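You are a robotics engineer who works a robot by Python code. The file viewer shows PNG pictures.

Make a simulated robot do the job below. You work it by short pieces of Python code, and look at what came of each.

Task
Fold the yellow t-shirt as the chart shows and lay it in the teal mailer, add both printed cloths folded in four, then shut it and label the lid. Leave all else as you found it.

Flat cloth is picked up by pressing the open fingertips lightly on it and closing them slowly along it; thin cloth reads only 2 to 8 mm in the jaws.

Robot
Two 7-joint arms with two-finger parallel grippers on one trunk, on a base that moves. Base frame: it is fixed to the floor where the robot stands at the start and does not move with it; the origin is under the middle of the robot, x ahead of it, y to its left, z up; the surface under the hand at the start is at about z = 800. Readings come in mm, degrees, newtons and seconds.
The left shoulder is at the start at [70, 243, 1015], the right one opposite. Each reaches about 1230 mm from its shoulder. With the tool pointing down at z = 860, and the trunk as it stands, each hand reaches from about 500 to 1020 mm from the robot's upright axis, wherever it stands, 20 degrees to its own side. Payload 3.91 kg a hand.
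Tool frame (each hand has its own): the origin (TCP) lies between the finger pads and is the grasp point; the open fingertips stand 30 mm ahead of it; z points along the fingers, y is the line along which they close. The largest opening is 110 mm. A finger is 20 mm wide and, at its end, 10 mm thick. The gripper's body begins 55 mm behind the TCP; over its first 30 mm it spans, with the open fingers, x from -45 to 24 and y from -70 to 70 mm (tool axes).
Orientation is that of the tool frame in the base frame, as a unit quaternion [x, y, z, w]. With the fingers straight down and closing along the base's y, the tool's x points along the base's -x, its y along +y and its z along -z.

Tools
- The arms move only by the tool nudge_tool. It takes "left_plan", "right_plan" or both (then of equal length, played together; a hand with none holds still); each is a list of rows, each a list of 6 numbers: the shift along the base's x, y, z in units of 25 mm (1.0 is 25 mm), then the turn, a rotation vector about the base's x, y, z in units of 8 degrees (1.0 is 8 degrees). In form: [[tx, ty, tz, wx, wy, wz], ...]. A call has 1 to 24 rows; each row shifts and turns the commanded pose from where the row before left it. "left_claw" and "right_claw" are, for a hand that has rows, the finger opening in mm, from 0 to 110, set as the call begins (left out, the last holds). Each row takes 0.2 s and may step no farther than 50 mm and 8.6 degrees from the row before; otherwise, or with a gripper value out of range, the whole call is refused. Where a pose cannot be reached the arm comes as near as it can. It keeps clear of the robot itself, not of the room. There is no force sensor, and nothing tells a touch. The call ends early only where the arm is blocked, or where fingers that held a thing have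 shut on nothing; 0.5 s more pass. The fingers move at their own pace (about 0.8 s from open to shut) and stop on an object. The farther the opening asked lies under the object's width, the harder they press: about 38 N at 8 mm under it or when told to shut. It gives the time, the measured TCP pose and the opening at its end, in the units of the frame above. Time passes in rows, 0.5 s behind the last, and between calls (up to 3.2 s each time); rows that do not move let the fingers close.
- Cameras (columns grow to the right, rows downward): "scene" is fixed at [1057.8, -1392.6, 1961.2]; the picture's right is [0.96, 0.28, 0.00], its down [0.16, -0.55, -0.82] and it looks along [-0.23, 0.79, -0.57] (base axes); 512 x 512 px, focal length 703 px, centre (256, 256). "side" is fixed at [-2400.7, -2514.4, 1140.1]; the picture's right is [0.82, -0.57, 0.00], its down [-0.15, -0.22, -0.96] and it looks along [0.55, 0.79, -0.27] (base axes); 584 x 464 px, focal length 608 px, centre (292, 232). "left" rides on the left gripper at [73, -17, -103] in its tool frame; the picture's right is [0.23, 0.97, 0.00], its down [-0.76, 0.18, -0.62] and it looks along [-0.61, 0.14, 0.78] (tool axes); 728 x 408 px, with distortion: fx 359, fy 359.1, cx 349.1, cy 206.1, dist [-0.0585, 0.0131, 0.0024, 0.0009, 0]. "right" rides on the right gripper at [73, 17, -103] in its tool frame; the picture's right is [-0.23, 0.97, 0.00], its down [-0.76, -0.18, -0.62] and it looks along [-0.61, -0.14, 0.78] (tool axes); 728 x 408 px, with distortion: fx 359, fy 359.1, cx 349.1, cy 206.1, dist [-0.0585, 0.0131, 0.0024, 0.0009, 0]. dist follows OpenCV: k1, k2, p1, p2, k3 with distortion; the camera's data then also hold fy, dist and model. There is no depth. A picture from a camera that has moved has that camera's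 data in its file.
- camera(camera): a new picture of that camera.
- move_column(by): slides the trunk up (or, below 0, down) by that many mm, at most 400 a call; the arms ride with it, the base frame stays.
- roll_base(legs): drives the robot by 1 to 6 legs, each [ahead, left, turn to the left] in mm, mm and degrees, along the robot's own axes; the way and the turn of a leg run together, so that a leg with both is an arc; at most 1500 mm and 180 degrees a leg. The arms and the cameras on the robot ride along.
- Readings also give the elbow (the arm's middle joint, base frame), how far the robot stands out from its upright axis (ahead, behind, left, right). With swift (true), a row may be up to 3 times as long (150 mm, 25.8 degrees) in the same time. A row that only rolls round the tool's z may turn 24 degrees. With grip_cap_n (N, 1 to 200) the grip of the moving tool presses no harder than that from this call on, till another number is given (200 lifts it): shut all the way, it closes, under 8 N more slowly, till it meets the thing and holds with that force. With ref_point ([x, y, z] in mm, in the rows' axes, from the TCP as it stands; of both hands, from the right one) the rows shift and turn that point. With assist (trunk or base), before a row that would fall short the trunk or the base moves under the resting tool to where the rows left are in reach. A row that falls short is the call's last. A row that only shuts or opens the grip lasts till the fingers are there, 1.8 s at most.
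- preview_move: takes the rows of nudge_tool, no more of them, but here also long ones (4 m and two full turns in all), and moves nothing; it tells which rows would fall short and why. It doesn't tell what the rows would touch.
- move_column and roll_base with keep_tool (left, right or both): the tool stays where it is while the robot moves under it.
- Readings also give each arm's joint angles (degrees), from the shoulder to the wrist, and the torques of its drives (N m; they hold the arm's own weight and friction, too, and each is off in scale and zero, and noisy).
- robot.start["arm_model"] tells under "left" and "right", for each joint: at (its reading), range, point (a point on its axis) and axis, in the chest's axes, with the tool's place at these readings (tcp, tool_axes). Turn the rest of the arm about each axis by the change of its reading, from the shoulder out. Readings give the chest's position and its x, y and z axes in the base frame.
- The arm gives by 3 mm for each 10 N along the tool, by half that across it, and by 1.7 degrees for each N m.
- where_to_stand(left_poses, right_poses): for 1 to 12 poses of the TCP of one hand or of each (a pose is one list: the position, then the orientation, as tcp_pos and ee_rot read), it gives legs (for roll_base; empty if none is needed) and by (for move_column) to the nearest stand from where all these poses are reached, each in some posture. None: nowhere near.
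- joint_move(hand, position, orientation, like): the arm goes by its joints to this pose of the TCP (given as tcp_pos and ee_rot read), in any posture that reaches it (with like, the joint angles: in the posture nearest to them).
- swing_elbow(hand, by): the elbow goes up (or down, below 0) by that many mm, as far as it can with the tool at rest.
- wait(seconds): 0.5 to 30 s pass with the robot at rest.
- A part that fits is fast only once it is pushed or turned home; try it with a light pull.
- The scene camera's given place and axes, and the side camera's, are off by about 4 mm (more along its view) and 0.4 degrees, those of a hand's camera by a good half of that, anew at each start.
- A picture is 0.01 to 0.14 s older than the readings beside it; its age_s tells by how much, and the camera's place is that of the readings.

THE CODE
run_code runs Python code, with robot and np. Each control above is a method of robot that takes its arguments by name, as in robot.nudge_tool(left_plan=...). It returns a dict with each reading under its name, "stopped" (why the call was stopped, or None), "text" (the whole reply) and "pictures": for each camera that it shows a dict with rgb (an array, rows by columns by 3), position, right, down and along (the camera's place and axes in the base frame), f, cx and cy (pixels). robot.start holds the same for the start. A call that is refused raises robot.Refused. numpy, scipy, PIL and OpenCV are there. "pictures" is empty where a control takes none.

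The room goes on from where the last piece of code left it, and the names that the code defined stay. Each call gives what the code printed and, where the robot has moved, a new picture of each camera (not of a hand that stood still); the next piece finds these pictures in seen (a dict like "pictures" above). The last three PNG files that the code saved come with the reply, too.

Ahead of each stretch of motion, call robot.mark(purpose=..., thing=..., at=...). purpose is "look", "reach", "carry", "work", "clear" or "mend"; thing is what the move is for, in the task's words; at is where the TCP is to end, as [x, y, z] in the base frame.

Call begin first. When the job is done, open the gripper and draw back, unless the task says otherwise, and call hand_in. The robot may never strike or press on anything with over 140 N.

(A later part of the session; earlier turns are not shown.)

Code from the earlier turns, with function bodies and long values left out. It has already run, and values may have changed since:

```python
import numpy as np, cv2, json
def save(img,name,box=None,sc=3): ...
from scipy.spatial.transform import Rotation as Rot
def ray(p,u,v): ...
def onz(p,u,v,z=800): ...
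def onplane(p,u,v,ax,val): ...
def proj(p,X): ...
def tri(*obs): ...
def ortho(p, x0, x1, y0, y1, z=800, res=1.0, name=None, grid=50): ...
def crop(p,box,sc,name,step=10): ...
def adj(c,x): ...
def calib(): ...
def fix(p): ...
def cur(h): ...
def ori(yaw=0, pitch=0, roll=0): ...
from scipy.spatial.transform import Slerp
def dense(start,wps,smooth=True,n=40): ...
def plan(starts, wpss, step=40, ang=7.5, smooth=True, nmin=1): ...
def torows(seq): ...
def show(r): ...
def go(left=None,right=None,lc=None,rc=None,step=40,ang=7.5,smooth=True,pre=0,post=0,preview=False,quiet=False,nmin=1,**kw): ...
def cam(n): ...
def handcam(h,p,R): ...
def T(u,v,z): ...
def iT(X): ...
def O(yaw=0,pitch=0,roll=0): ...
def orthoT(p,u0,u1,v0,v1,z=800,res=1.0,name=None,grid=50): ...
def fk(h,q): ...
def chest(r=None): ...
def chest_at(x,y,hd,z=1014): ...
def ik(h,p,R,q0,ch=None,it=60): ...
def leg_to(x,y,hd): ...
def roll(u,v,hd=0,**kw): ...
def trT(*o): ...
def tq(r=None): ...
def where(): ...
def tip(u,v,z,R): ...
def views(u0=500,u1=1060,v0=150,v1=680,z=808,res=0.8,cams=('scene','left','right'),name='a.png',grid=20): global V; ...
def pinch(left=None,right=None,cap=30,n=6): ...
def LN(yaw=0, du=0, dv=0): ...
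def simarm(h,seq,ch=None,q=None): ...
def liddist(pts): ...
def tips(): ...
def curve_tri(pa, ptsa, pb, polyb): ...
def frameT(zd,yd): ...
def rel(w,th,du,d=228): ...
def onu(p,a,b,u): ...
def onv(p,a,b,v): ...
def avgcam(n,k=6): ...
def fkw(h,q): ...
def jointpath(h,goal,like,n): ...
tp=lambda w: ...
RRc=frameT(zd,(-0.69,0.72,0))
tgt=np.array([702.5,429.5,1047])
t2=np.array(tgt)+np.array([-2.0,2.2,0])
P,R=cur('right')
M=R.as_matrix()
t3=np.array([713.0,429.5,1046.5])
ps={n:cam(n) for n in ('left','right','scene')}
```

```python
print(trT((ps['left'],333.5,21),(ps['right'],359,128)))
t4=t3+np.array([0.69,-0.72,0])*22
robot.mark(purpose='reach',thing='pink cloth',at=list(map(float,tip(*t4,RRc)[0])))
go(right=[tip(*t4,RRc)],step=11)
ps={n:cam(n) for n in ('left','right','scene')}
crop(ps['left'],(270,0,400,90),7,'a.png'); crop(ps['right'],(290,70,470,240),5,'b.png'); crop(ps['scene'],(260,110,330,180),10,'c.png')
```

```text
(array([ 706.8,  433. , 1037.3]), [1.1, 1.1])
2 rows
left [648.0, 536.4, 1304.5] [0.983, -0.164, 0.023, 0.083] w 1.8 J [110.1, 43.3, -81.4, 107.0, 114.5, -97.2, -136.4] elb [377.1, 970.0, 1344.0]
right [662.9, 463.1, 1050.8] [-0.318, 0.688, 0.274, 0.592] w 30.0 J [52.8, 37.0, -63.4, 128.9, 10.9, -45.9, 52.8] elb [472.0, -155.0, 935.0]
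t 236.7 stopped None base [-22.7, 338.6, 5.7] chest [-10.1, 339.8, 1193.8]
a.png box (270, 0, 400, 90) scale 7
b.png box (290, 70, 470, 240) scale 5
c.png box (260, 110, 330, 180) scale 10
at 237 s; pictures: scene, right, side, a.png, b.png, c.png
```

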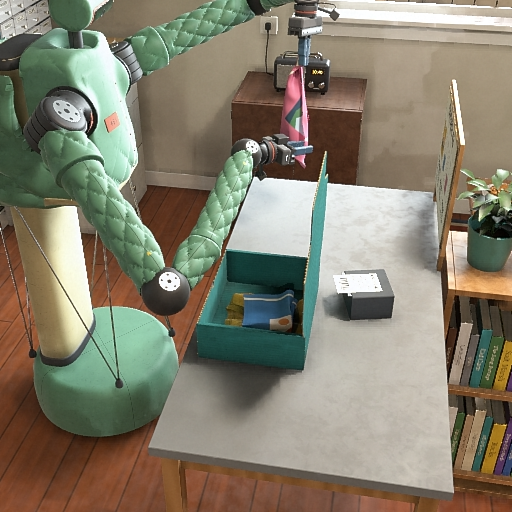

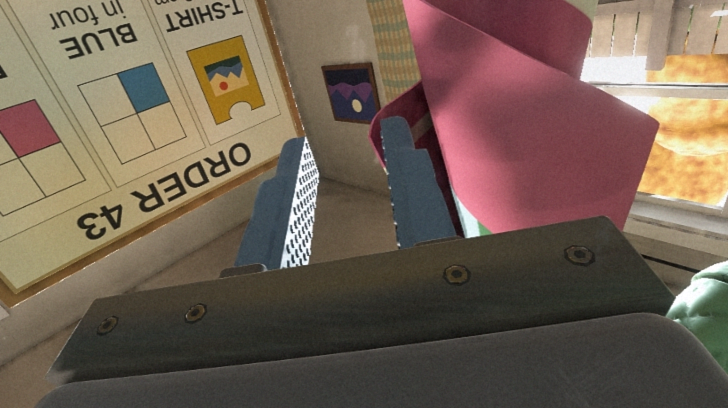

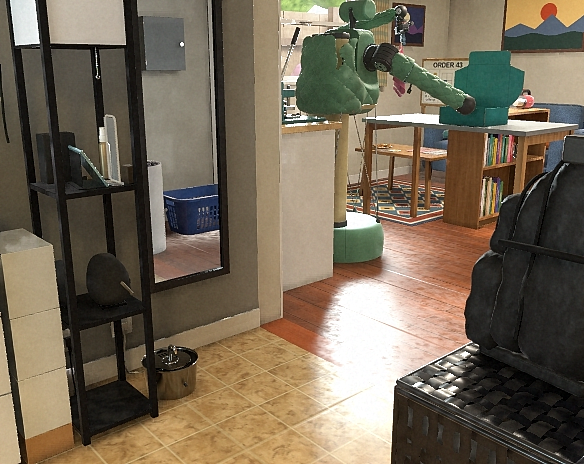

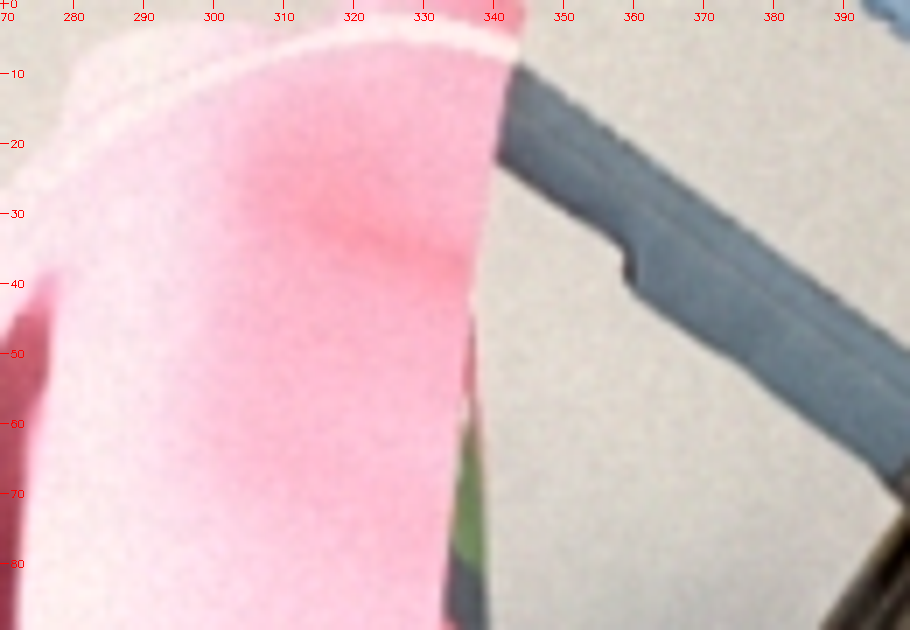

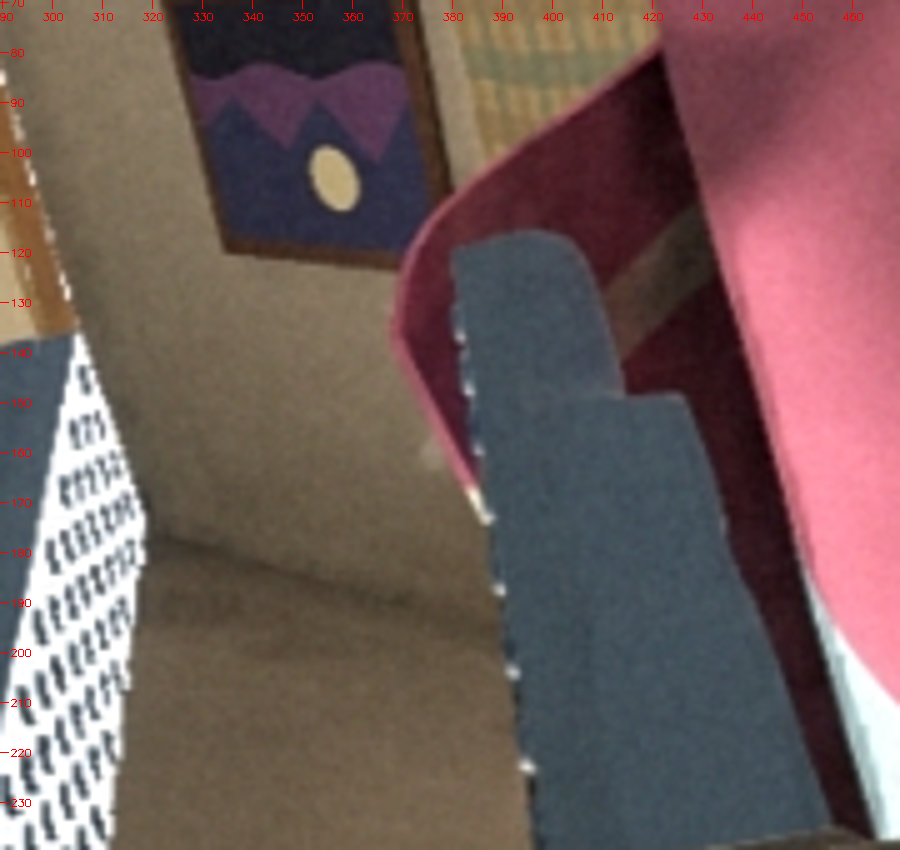

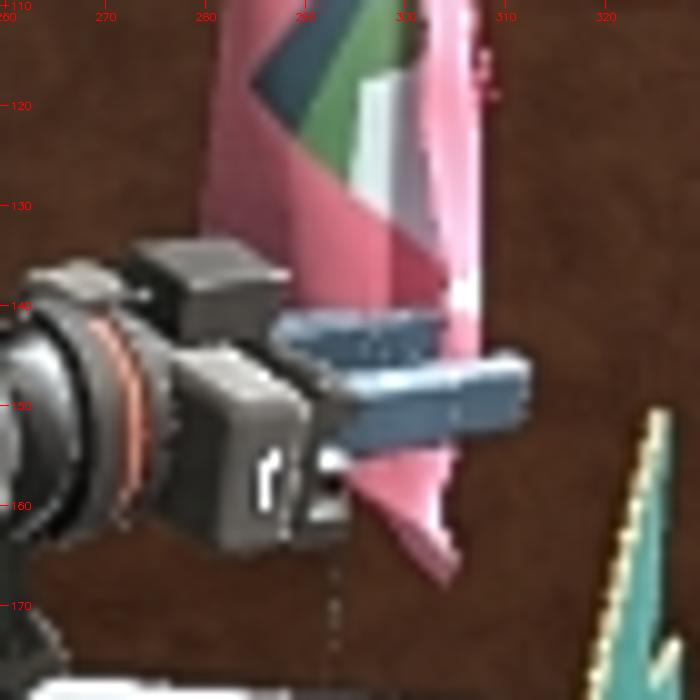

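```python
t5=t4+np.array([-0.69,0.72,0])*15+np.array([0.72,0.69,0])*3
robot.mark(purpose='reach',thing='pink cloth',at=list(map(float,tip(*t5,RRc)[0])))
go(right=[tip(*t5,RRc)],step=16)
ps={n:cam(n) for n in ('left','right','scene')}
crop(ps['left'],(270,0,400,90),7,'a.png'); crop(ps['right'],(290,70,470,240),5,'b.png'); crop(ps['scene'],(260,110,330,180),10,'c.png')
```

```text
1 rows
left [648.1, 536.7, 1304.6] [0.983, -0.164, 0.023, 0.083] w 1.8 J [110.1, 43.3, -81.4, 107.0, 114.5, -97.2, -136.4] elb [377.0, 969.0, 1344.0]
right [653.1, 476.2, 1051.6] [-0.318, 0.688, 0.274, 0.592] w 30.0 J [52.5, 35.3, -63.5, 129.3, 9.9, -47.8, 52.8] elb [476.0, -141.0, 927.0]
t 237.5 stopped None base [-22.7, 338.6, 5.7] chest [-10.1, 340.2, 1193.8]
a.png box (270, 0, 400, 90) scale 7
b.png box (290, 70, 470, 240) scale 5
c.png box (260, 110, 330, 180) scale 10
at 238 s; pictures: scene, right, side, a.png, b.png, c.png
```

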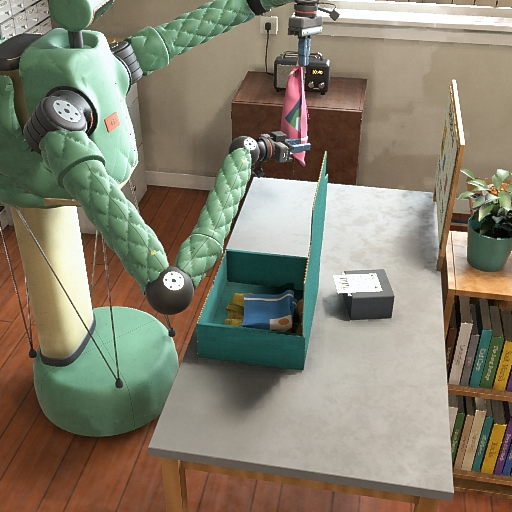

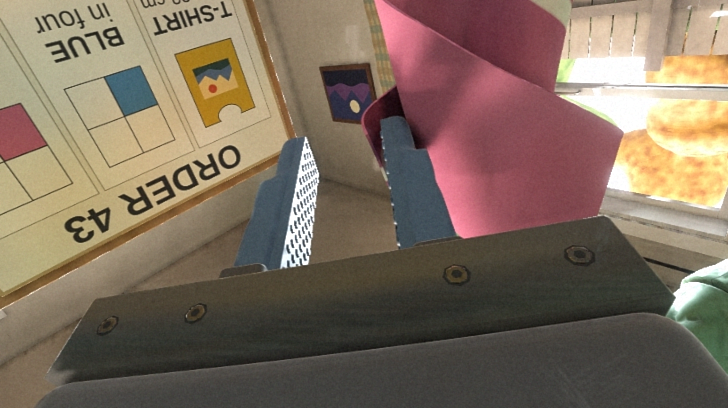

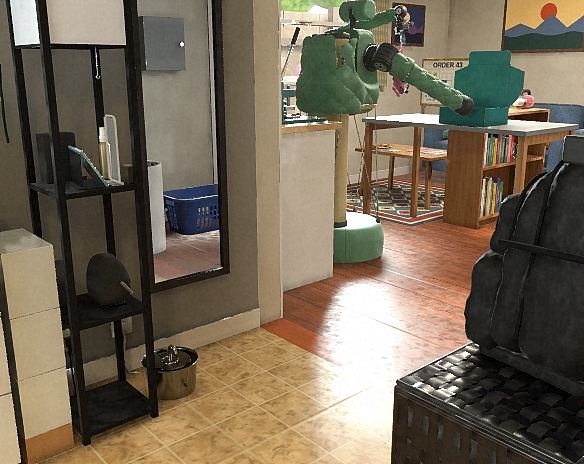

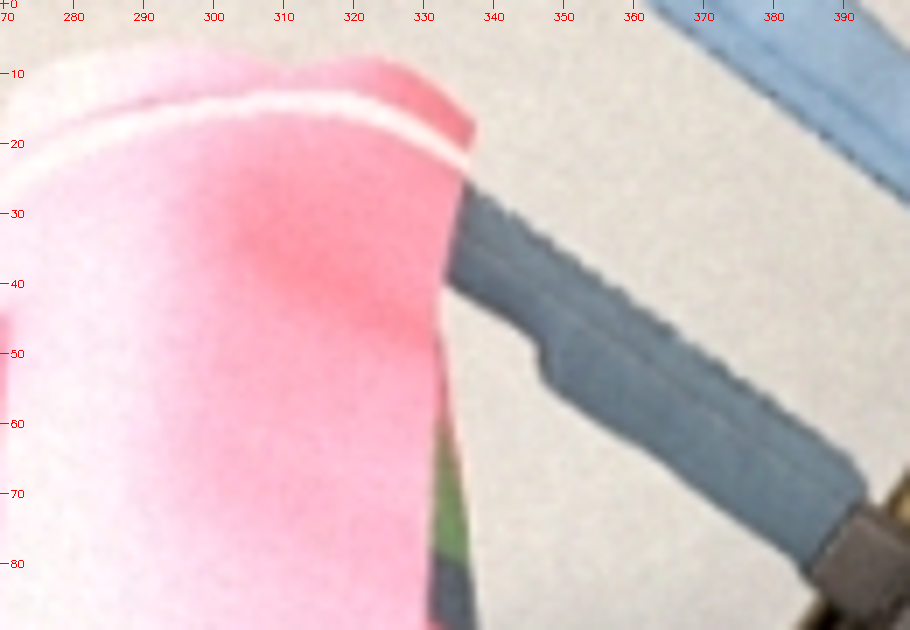

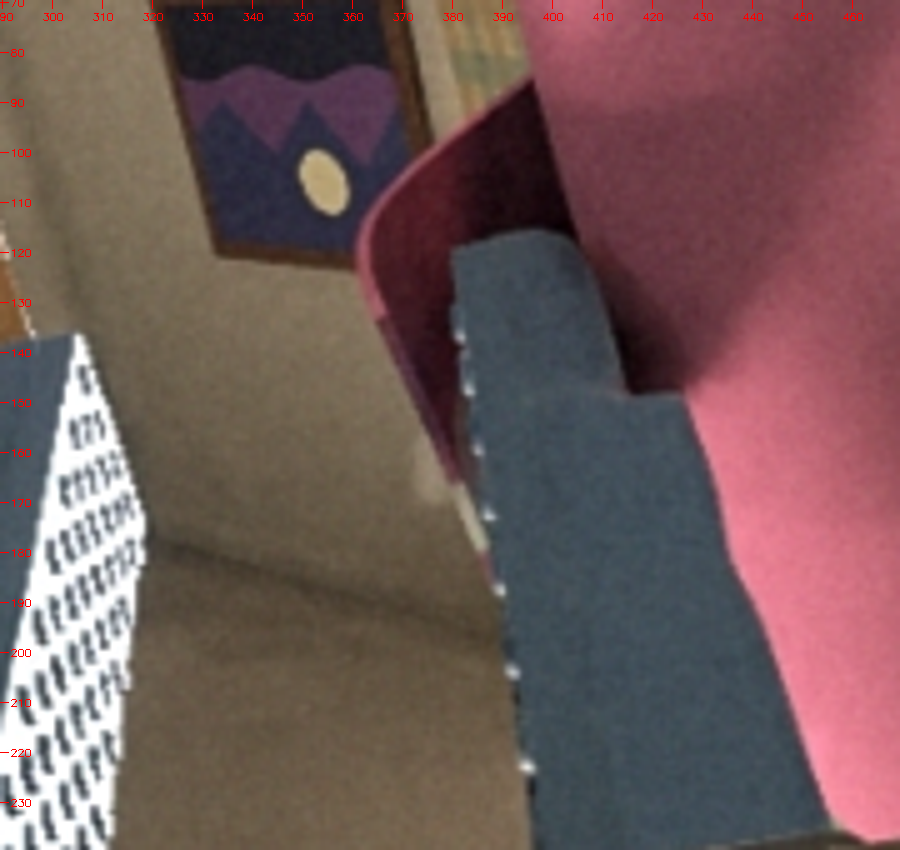

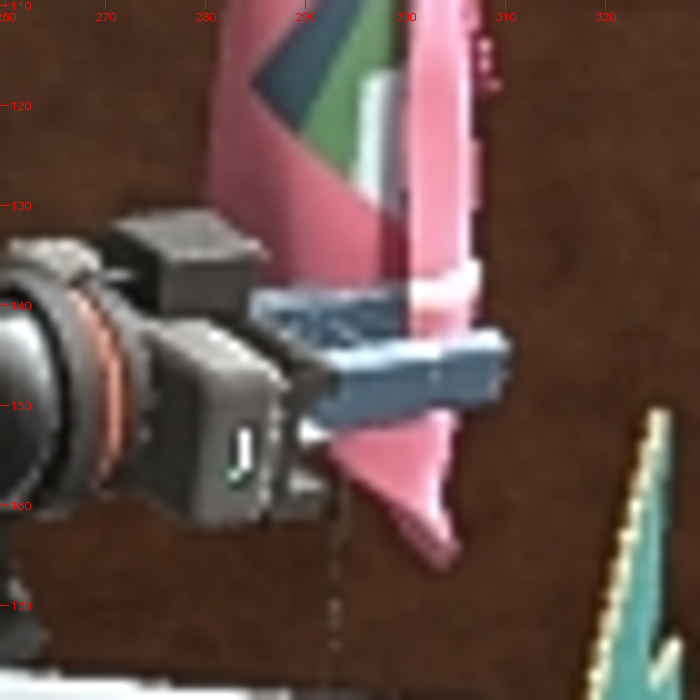

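```python
P,R=cur('right'); M=R.as_matrix()
for a,b in (((337.3,17.5),(365,132)),((336,23),(384,173))):
    r=trT((ps['left'],*a),(ps['right'],*b)); print(r,(M.T@(T(*r[0])-P)).round(1))
r=trT((ps['left'],337.3,17.5),(ps['right'],365,132))
dep=30-(M.T@(T(*r[0])-P))[2]
print(dep)
if dep>8:
    robot.mark(purpose='reach',thing='pink cloth',at=list(map(float,P)))
    t6=t5+np.array([-0.69,0.72,0])*12+np.array([0.72,0.69,0])*2
    go(right=[tip(*t6,RRc)],rc=0,grip_cap_n=30,nmin=4,post=2)
    ps={n:cam(n) for n in ('left','right','scene')}
    crop(ps['left'],(270,0,400,90),7,'a.png'); crop(ps['right'],(290,70,470,240),5,'b.png')
```

```text
(array([ 708.9,  428.7, 1038.2]), [1.0, 1.0]) [ 9.9  8.9 24.6]
(array([ 708.1,  433.3, 1058.2]), [0.8, 0.8]) [-10.3  12.7  24.1]
5.4475489237841614
at 238 s; pictures: none, as the robot has not moved
```

```python
t6=t5+np.array([-0.69,0.72,0])*8+np.array([0.72,0.69,0])*8+np.array([0,0,-2])
robot.mark(purpose='reach',thing='pink cloth',at=list(map(float,tip(*t6,RRc)[0])))
go(right=[tip(*t6,RRc)],rc=0,grip_cap_n=30,nmin=4,post=2)
ps={n:cam(n) for n in ('left','right','scene')}
crop(ps['left'],(270,0,400,90),7,'a.png'); crop(ps['right'],(290,70,470,240),5,'b.png'); crop(ps['scene'],(260,110,330,180),10,'c.png')
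```

```text
6 rows
left [648.1, 536.9, 1304.4] [0.983, -0.164, 0.023, 0.083] w 1.8 J [110.7, 43.4, -82.2, 107.0, 114.8, -96.7, -136.6] elb [375.0, 970.0, 1347.0]
right [652.2, 487.3, 1048.2] [-0.318, 0.687, 0.272, 0.593] w 1.6 J [52.7, 34.2, -64.4, 128.7, 8.7, -48.3, 53.3] elb [481.0, -131.0, 925.0]
t 239.0 stopped None base [-22.7, 338.6, 5.7] chest [-10.1, 340.3, 1194.0]
a.png box (270, 0, 400, 90) scale 7
b.png box (290, 70, 470, 240) scale 5
c.png box (260, 110, 330, 180) scale 10
at 239 s; pictures: scene, right, side, a.png, b.png, c.png
```

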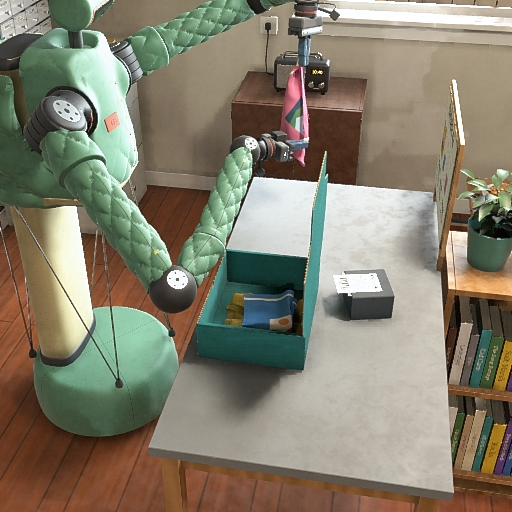

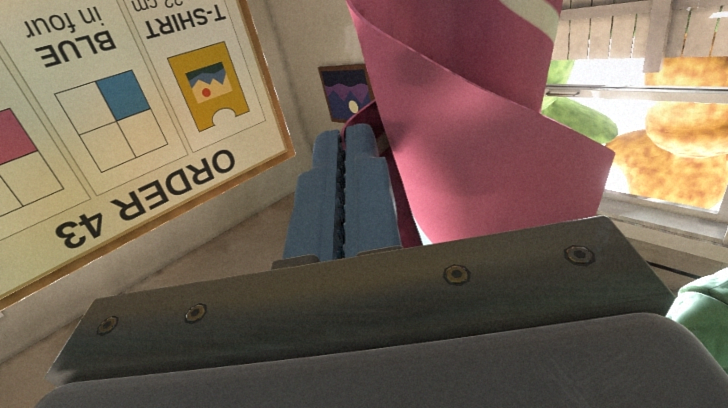

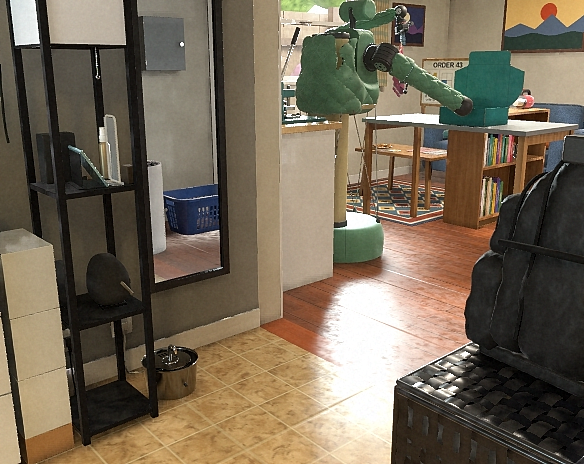

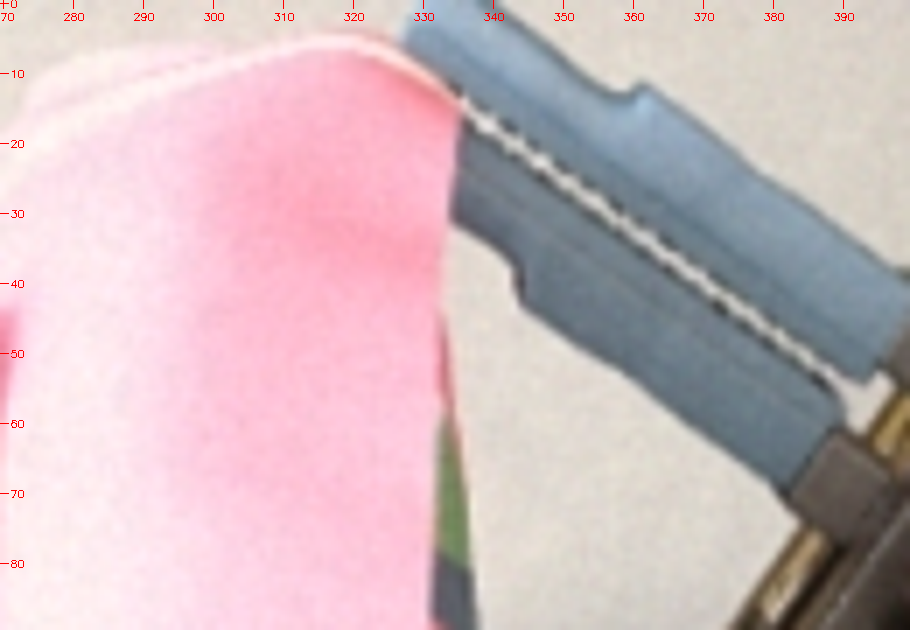

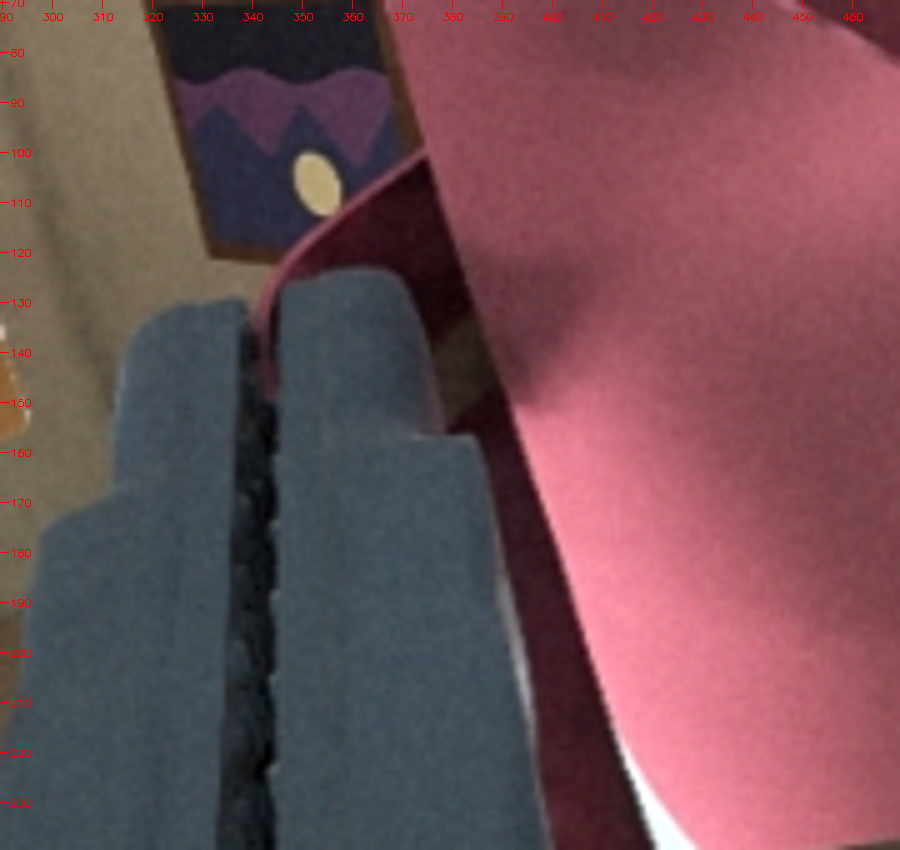

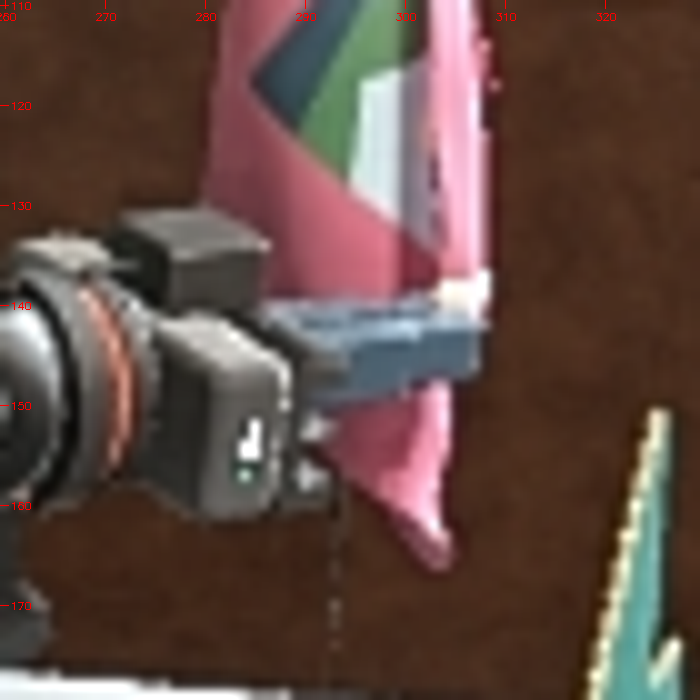

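```python
def check(W,step=40,ang=7.5,starts=None,q0=None,ch=None,every=3):
    seq=plan({h:(starts[h] if starts else cur(h)) for h in W},W,step,ang)
    res={}
    for h in W:
        o=simarm(h,seq[h],ch=ch,q=None if q0 is None else q0[h]);res[h]=o
        print(h,len(o),'maxerr',np.max([np.max(x[1]) for x in o]).round(2),'min lid',round(min(liddist(x[2]) for x in o)))
        for i in list(range(0,len(o),every))+[len(o)-1]:
            q,e,pts=o[i];print('  ',i,q.round(0),'elb',iT(pts[3]).round(0),'wr',iT(pts[5]).round(0))
    return seq,res
WL=[tip(660,545,1225,LN(-150,-3,-8)),tip(590,652,1140,LN(-90,-8,-8))]
Rm=Slerp([0,1],Rot.concatenate([RRc,LN(90,-8,4)]))(0.5)
WR=[tip(665,410,1085,Rm),tip(590,420,1140,LN(90,-8,4))]
seq,res=check({'left':WL,'right':WR})
for a,b in zip(seq['left'],seq['right']):
    print(round(np.linalg.norm((a[0]+30*a[1].as_matrix()[:,2])-(b[0]+30*b[1].as_matrix()[:,2]))),end=' ')
go(left=WL,right=WR,preview=True)
```

```text
left 17 maxerr 0.17 min lid 530
   0 [ 110.   43.  -83.  106.  114.  -97. -137.] elb [ 479.  924. 1343.] wr [ 700.  500. 1491.]
   3 [ 112.   46.  -86.  108.  115.  -96. -117.] elb [ 456.  949. 1344.] wr [ 690.  527. 1475.]
   6 [113.  50. -89. 111. 116. -96. -97.] elb [ 429.  976. 1340.] wr [ 678.  557. 1455.]
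   9 [114.  55. -92. 115. 117. -95. -78.] elb [ 399. 1003. 1332.] wr [ 665.  591. 1431.]
   12 [115.  60. -96. 118. 117. -95. -58.] elb [ 364. 1031. 1319.] wr [ 648.  627. 1402.]
   15 [115.  65. -99. 121. 117. -94. -40.] elb [ 322. 1059. 1300.] wr [ 628.  668. 1368.]
   16 [ 116.   67. -100.  122.  117.  -94.  -33.] elb [ 307. 1068. 1292.] wr [ 620.  682. 1356.]
right 17 maxerr 0.11 min lid 225
   0 [ 53.  34. -64. 128.   9. -47.  53.] elb [ 465. -179.  925.] wr [ 563.  288. 1076.]
   3 [ 68.  39. -72. 129.  37. -50.  42.] elb [ 499. -218. 1043.] wr [ 574.  266. 1148.]
   6 [ 81.  40. -77. 127.  63. -55.  27.] elb [ 519. -222. 1134.] wr [ 590.  267. 1215.]
   9 [ 89.  37. -79. 123.  83. -65.  15.] elb [ 540. -199. 1192.] wr [ 605.  291. 1272.]
   12 [ 94.  32. -80. 119.  97. -77.   7.] elb [ 561. -160. 1235.] wr [ 616.  330. 1317.]
   15 [ 98.  26. -81. 115. 107. -90.   3.] elb [ 581. -109. 1272.] wr [ 620.  384. 1349.]
   16 [ 99.  24. -82. 113. 111. -93.   1.] elb [ 587.  -89. 1284.] wr [ 620.  405. 1357.]
233 225 218 211 206 201 198 196 194 194 195 198 202 208 215 223 232 16 rows; every row is in reach
at 240 s; pictures: scene, side
```

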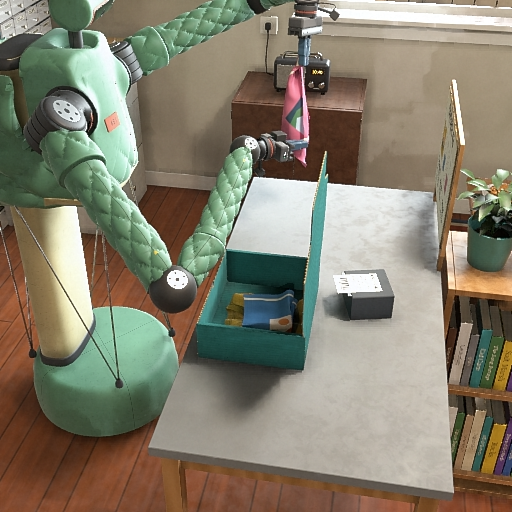

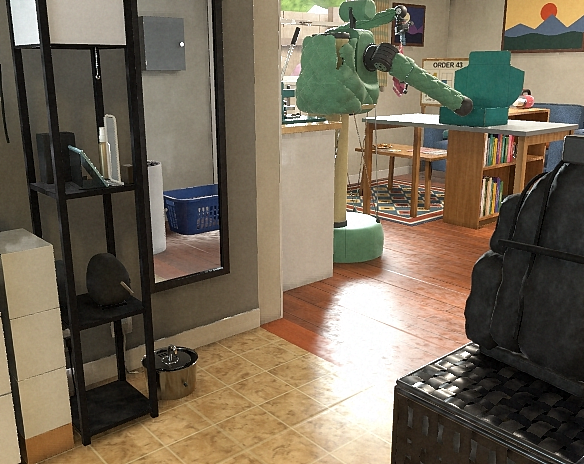

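```python
p=cam('scene')
print('wall foot',iT(onz(p,190,192,0)),'cabinet foot',iT(onz(p,233,228,0)))
wall=iT(onz(p,190,192,0))[1]
if wall>1300:
    robot.mark(purpose='work',thing='pink cloth',at=list(map(float,WR[-1][0])))
    go(left=WL,right=WR,post=2,grip_cap_n=30); tips()
```

```text
wall foot [ -64.7 1864.2    0. ] cabinet foot [ 251.7 1537.2    0. ]
18 rows
left [523.6, 711.6, 1169.6] [0.664, 0.741, -0.101, 0.005] w 1.8 J [115.9, 67.6, -99.5, 123.4, 117.1, -94.2, -32.7] elb [191.0, 1093.0, 1294.0]
right [548.6, 477.1, 1169.7] [0.737, -0.671, -0.076, 0.031] w 1.6 J [99.2, 24.2, -80.7, 113.7, 110.9, -94.0, 2.6] elb [591.0, -31.0, 1282.0]
t 244.2 stopped None base [-22.7, 338.6, 5.7] chest [-10.8, 342.5, 1194.0]
left tip [ 589.7  649.7 1140.2] w 1.8 tq [34.44, -10.12, 23.5, -4.79, 0.17, 0.13, -0.31]
right tip [ 590.3  420.3 1140.1] w 1.6 tq [46.16, 1.2, 17.91, -1.66, -0.04, -0.11, 0.11]
at 244 s; pictures: scene, right, left, side
```

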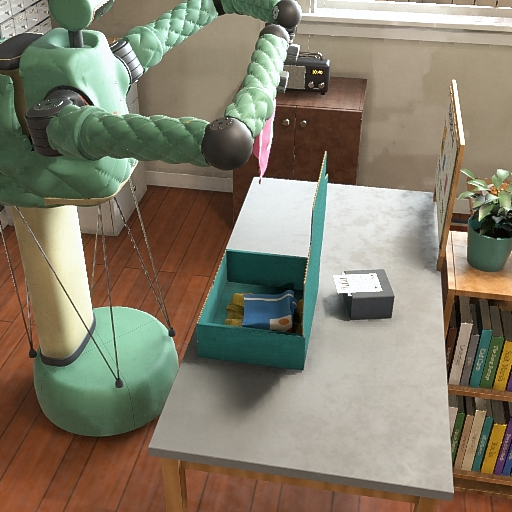

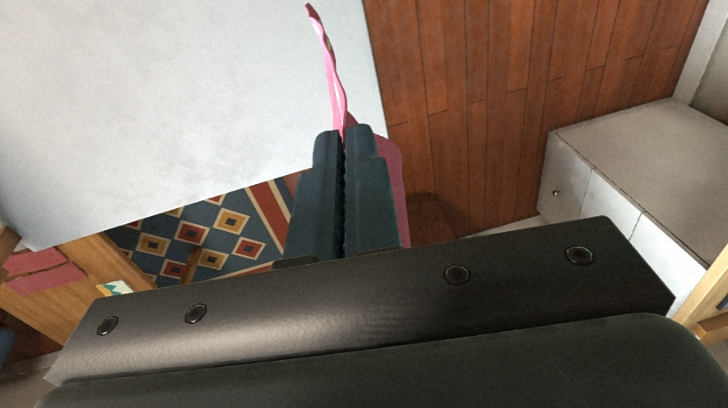

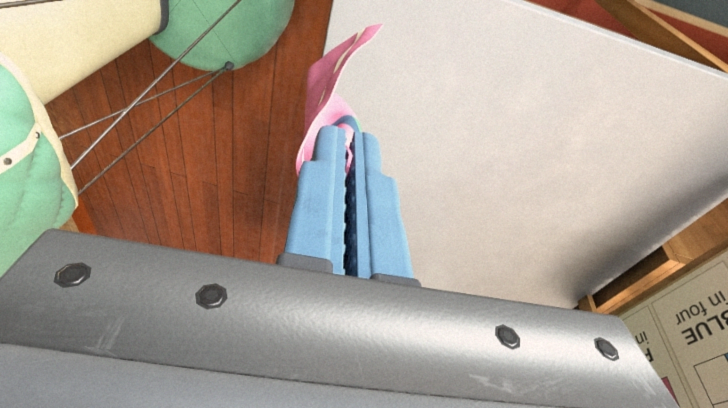

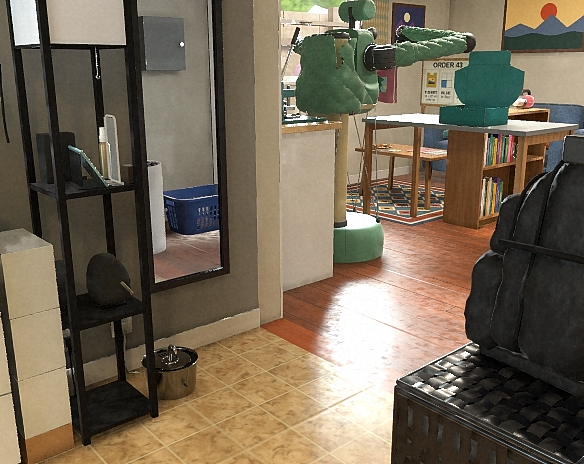

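```python
ps={n:avgcam(n,4) for n in ('left','right','scene','side')}
crop(ps['left'],(270,10,420,200),5,'a.png'); crop(ps['right'],(280,0,430,260),4,'b.png'); crop(ps['side'],(360,50,420,120),12,'c.png')
for h in('left','right'):
    P_,R_=cur(h);X=P_+30*R_.as_matrix()[:,2]
    print(h,[ (n,proj(ps[n],X).round(0)) for n in ps])
```

```text
a.png box (270, 10, 420, 200) scale 5
b.png box (280, 0, 430, 260) scale 4
c.png box (360, 50, 420, 120) scale 12
left [('left', array([[350., 150.]])), ('right', array([[413., 372.]])), ('scene', array([[275.,  83.]])), ('side', array([[373.,  63.]]))]
right [('left', array([[293., 351.]])), ('right', array([[350., 149.]])), ('scene', array([[263., 111.]])), ('side', array([[399.,  63.]]))]
at 246 s; pictures: a.png, b.png, c.png
```

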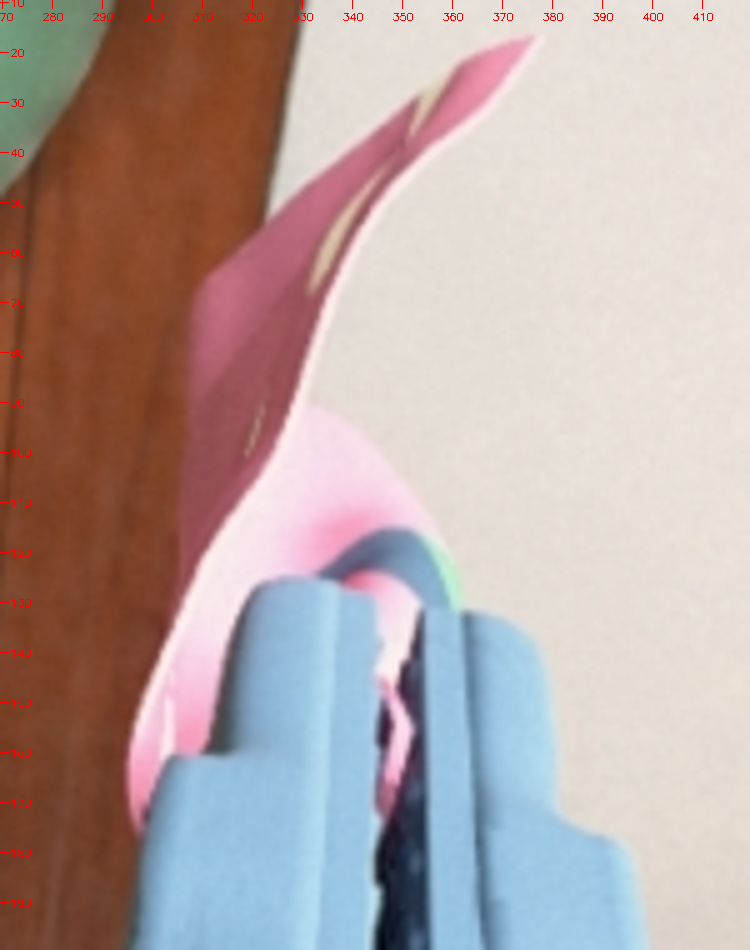

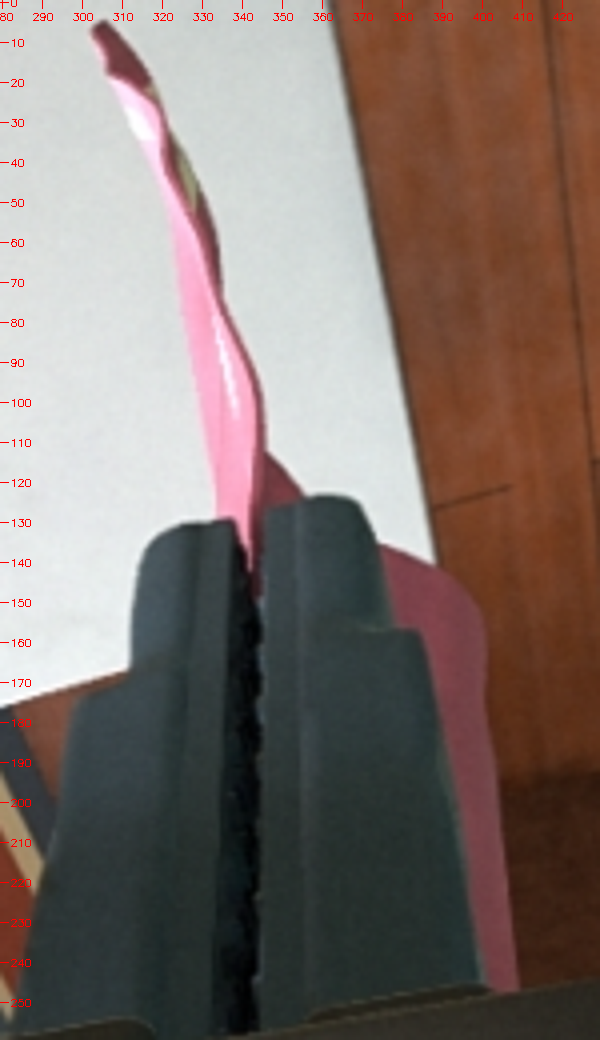

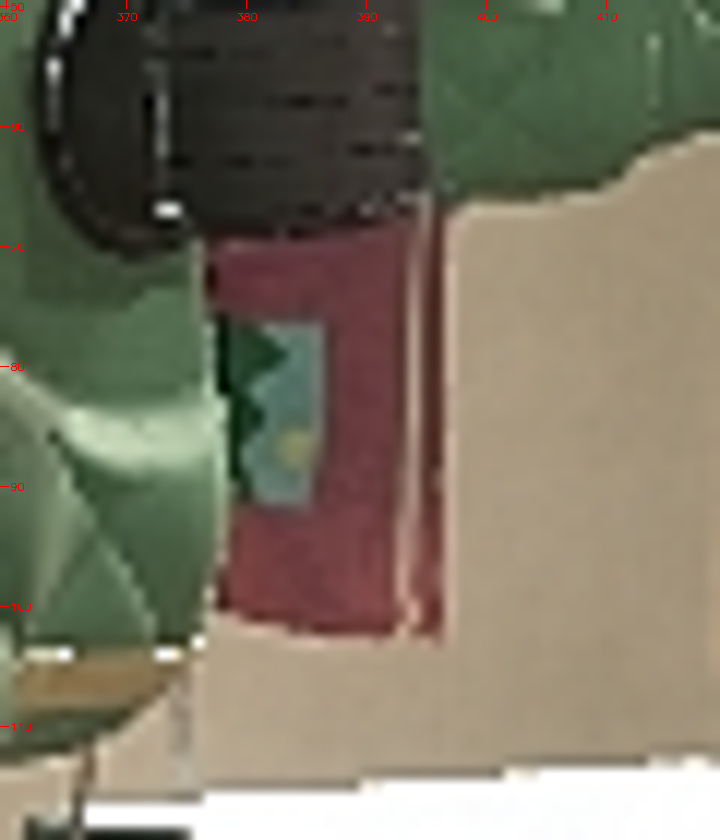

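```python
crop(ps['scene'],(240,100,290,190),10,'a.png')
print('A',trT((ps['right'],304,5),(ps['side'],396.5,102.5)))
for z in (860,870,880,890):
    print(z,'D',iT(onz(ps['left'],378,17,z)),'A',iT(onz(ps['right'],304,5,z)), proj(ps['scene'],onz(ps['left'],378,17,z)),proj(ps['scene'],onz(ps['right'],304,5,z)))
# outermost belly of the top edge seen from right cam
for v in (480,520,560): print(v,onv(ps['right'],401,165,v),onv(ps['right'],409,245,v))
```

```text
a.png box (240, 100, 290, 190) scale 10
A (array([586.8, 417.3, 886.8]), [7.3, 7.3])
860 D [578.2 615.9 860. ] A [591.3 416.6 860. ] [[268.3 165.9]] [[262.1 195. ]]
870 D [578.5 619.  870. ] A [591.3 414.6 870. ] [[268.6 162.8]] [[262.  192.5]]
880 D [578.8 622.1 880. ] A [591.3 412.7 880. ] [[268.9 159.8]] [[261.9 190. ]]
890 D [579.1 625.3 890. ] A [591.4 410.8 890. ] [[269.2 156.7]] [[261.9 187.5]]
480 [ 560.3  480.  1081.8] [ 574.6  480.  1148.2]
520 [ 551.2  520.  1029.1] [ 569.5  520.  1114.3]
560 [542.2 560.  976.5] [ 564.5  560.  1080.5]
at 246 s; pictures: a.png
```

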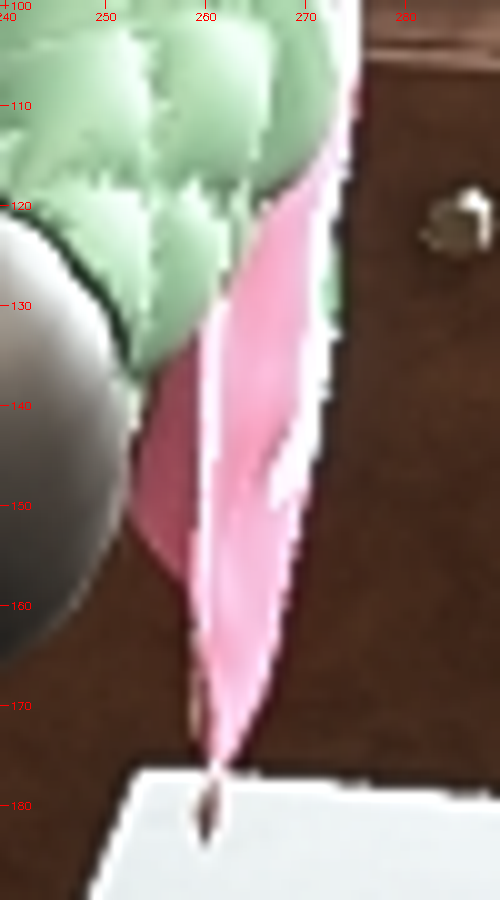

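```python
VL,VR=666,420
def two(u,z,du,vl=None,vr=None,dl=-8,dr=4):
    return tip(u,VL if vl is None else vl,z,LN(-90,du,dl)),tip(u,VR if vr is None else vr,z,LN(90,du,dr))
A=[two(520,1115,-10,660,420),two(503,1045,-10)]
WL=[a[0] for a in A];WR=[a[1] for a in A]
seq,res=check({'left':WL,'right':WR},step=25,every=10)
robot.mark(purpose='work',thing='pink cloth',at=list(map(float,WR[-1][0])))
go(left=WL,right=WR,step=22,post=2); tips()
ps={n:avgcam(n,4) for n in ('left','right','scene','side')}
crop(ps['left'],(260,0,420,220),4,'a.png'); crop(ps['right'],(280,0,430,260),4,'b.png'); crop(ps['scene'],(200,100,290,240),7,'c.png')
```

```text
left 7 maxerr 0.15 min lid 615
   0 [ 115.   67. -100.  122.  117.  -94.  -33.] elb [ 310. 1068. 1292.] wr [ 621.  681. 1356.]
   6 [ 111.   76. -104.  134.  111.  -90.  -31.] elb [ 245. 1100. 1244.] wr [ 541.  697. 1260.]
right 7 maxerr 0.15 min lid 213
   0 [ 99.  24. -81. 113. 111. -94.   1.] elb [ 587.  -88. 1278.] wr [ 623.  404. 1357.]
   6 [ 94.  25. -85. 124. 105. -87.  10.] elb [ 591.  -92. 1231.] wr [ 541.  405. 1261.]
9 rows
left [436.2, 719.0, 1074.8] [0.662, 0.742, -0.109, -0.006] w 1.8 J [110.7, 76.5, -102.7, 135.3, 110.7, -90.1, -30.7] elb [124.0, 1117.0, 1244.0]
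right [461.5, 467.5, 1074.6] [0.738, -0.668, -0.084, 0.04] w 1.6 J [93.7, 24.6, -84.7, 125.4, 105.2, -87.6, 11.4] elb [596.0, -34.0, 1231.0]
t 248.0 stopped None base [-22.7, 338.6, 5.7] chest [-12.1, 342.8, 1193.7]
left tip [ 502.8  666.2 1045.5] w 1.8 tq [28.81, -9.18, 21.41, -3.38, 0.14, -0.13, -0.21]
right tip [ 502.   419.7 1045.1] w 1.6 tq [44.25, 1.75, 16.82, -0.24, 0.09, -0.33, -0.07]
a.png box (260, 0, 420, 220) scale 4
b.png box (280, 0, 430, 260) scale 4
c.png box (200, 100, 290, 240) scale 7
at 248 s; pictures: scene, right, left, side, a.png, b.png, c.png
```

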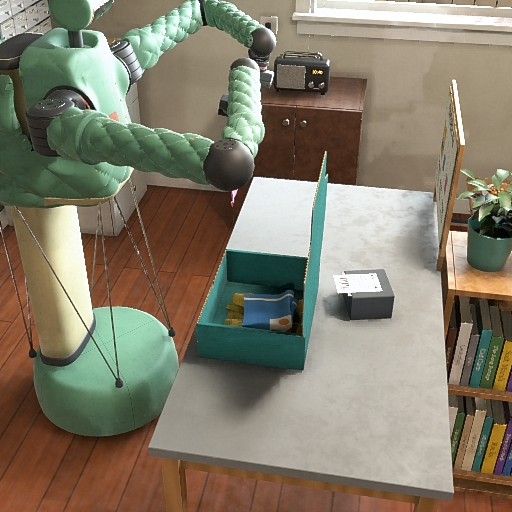

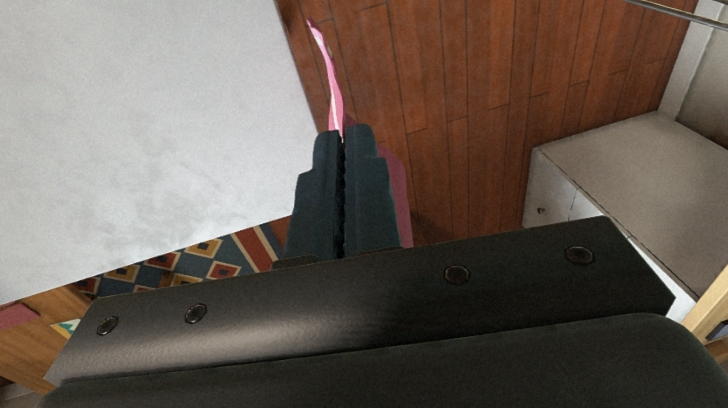

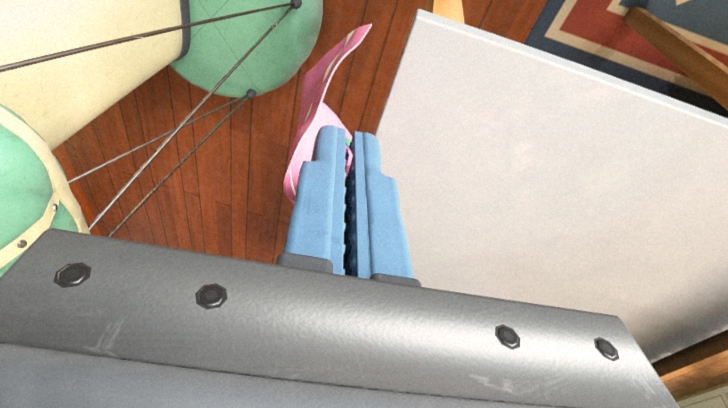

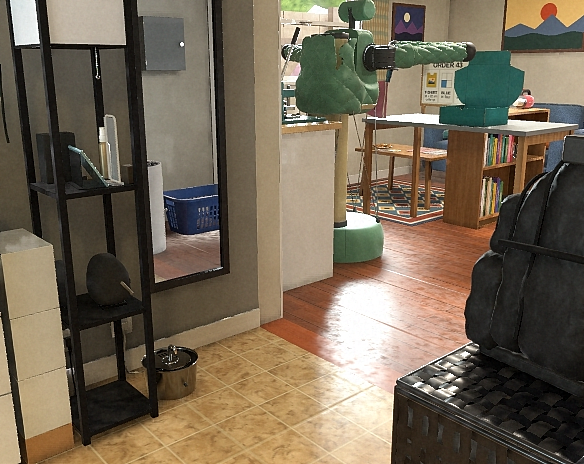

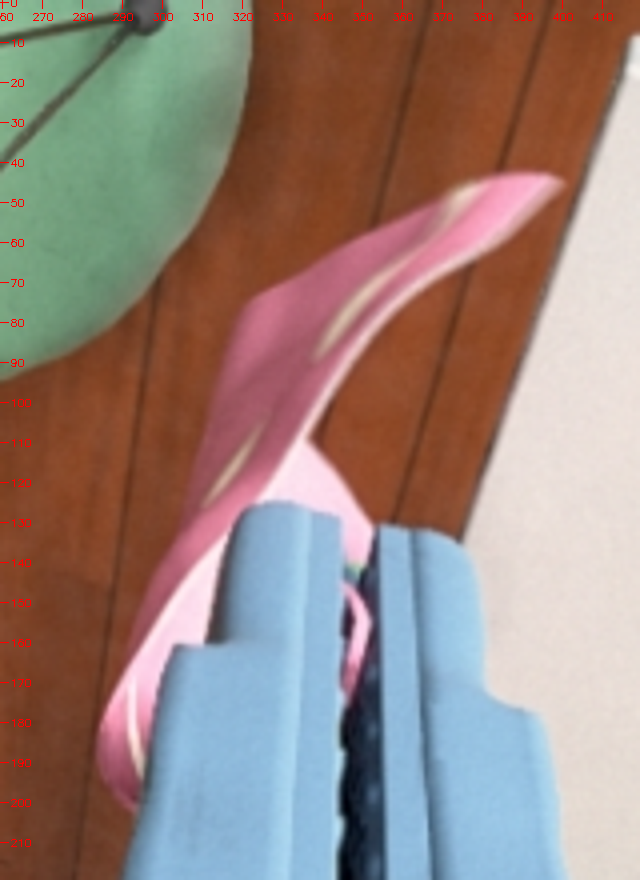

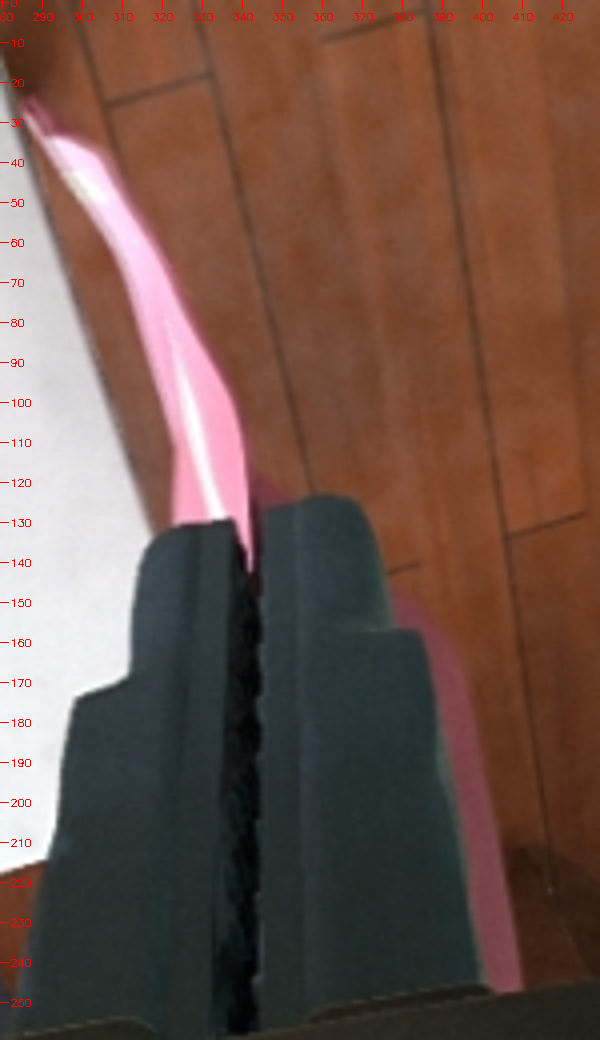

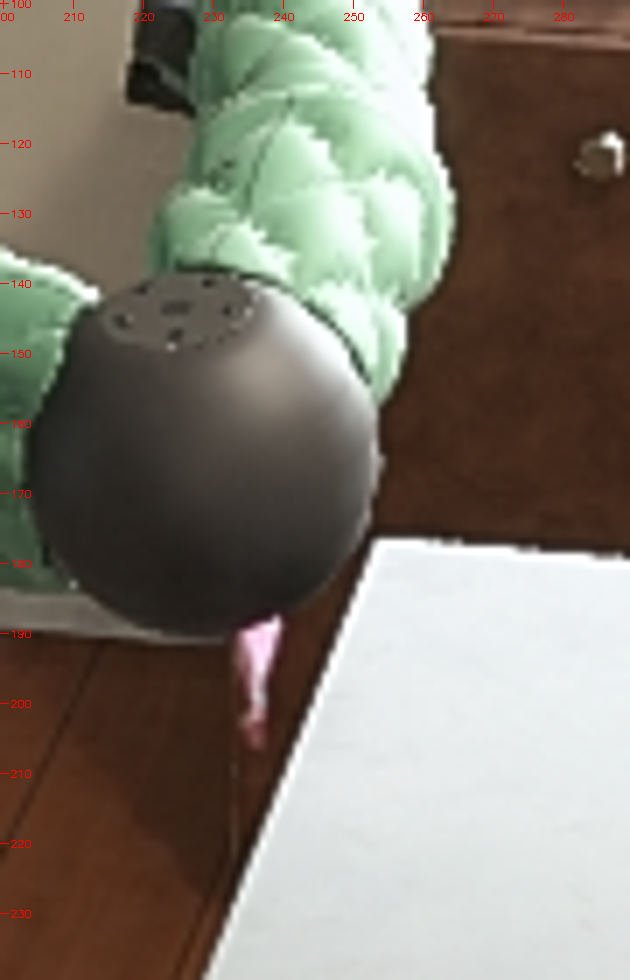

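```python
for _ in range(10): cam('side')
ps={n:avgcam(n,4) for n in ('left','right','scene')}
crop(ps['left'],(260,0,420,220),4,'a.png'); crop(ps['right'],(280,0,430,260),4,'b.png'); crop(ps['scene'],(215,170,265,220),12,'c.png')
```

```text
a.png box (260, 0, 420, 220) scale 4
b.png box (280, 0, 430, 260) scale 4
c.png box (215, 170, 265, 220) scale 12
at 251 s; pictures: a.png, b.png, c.png
```

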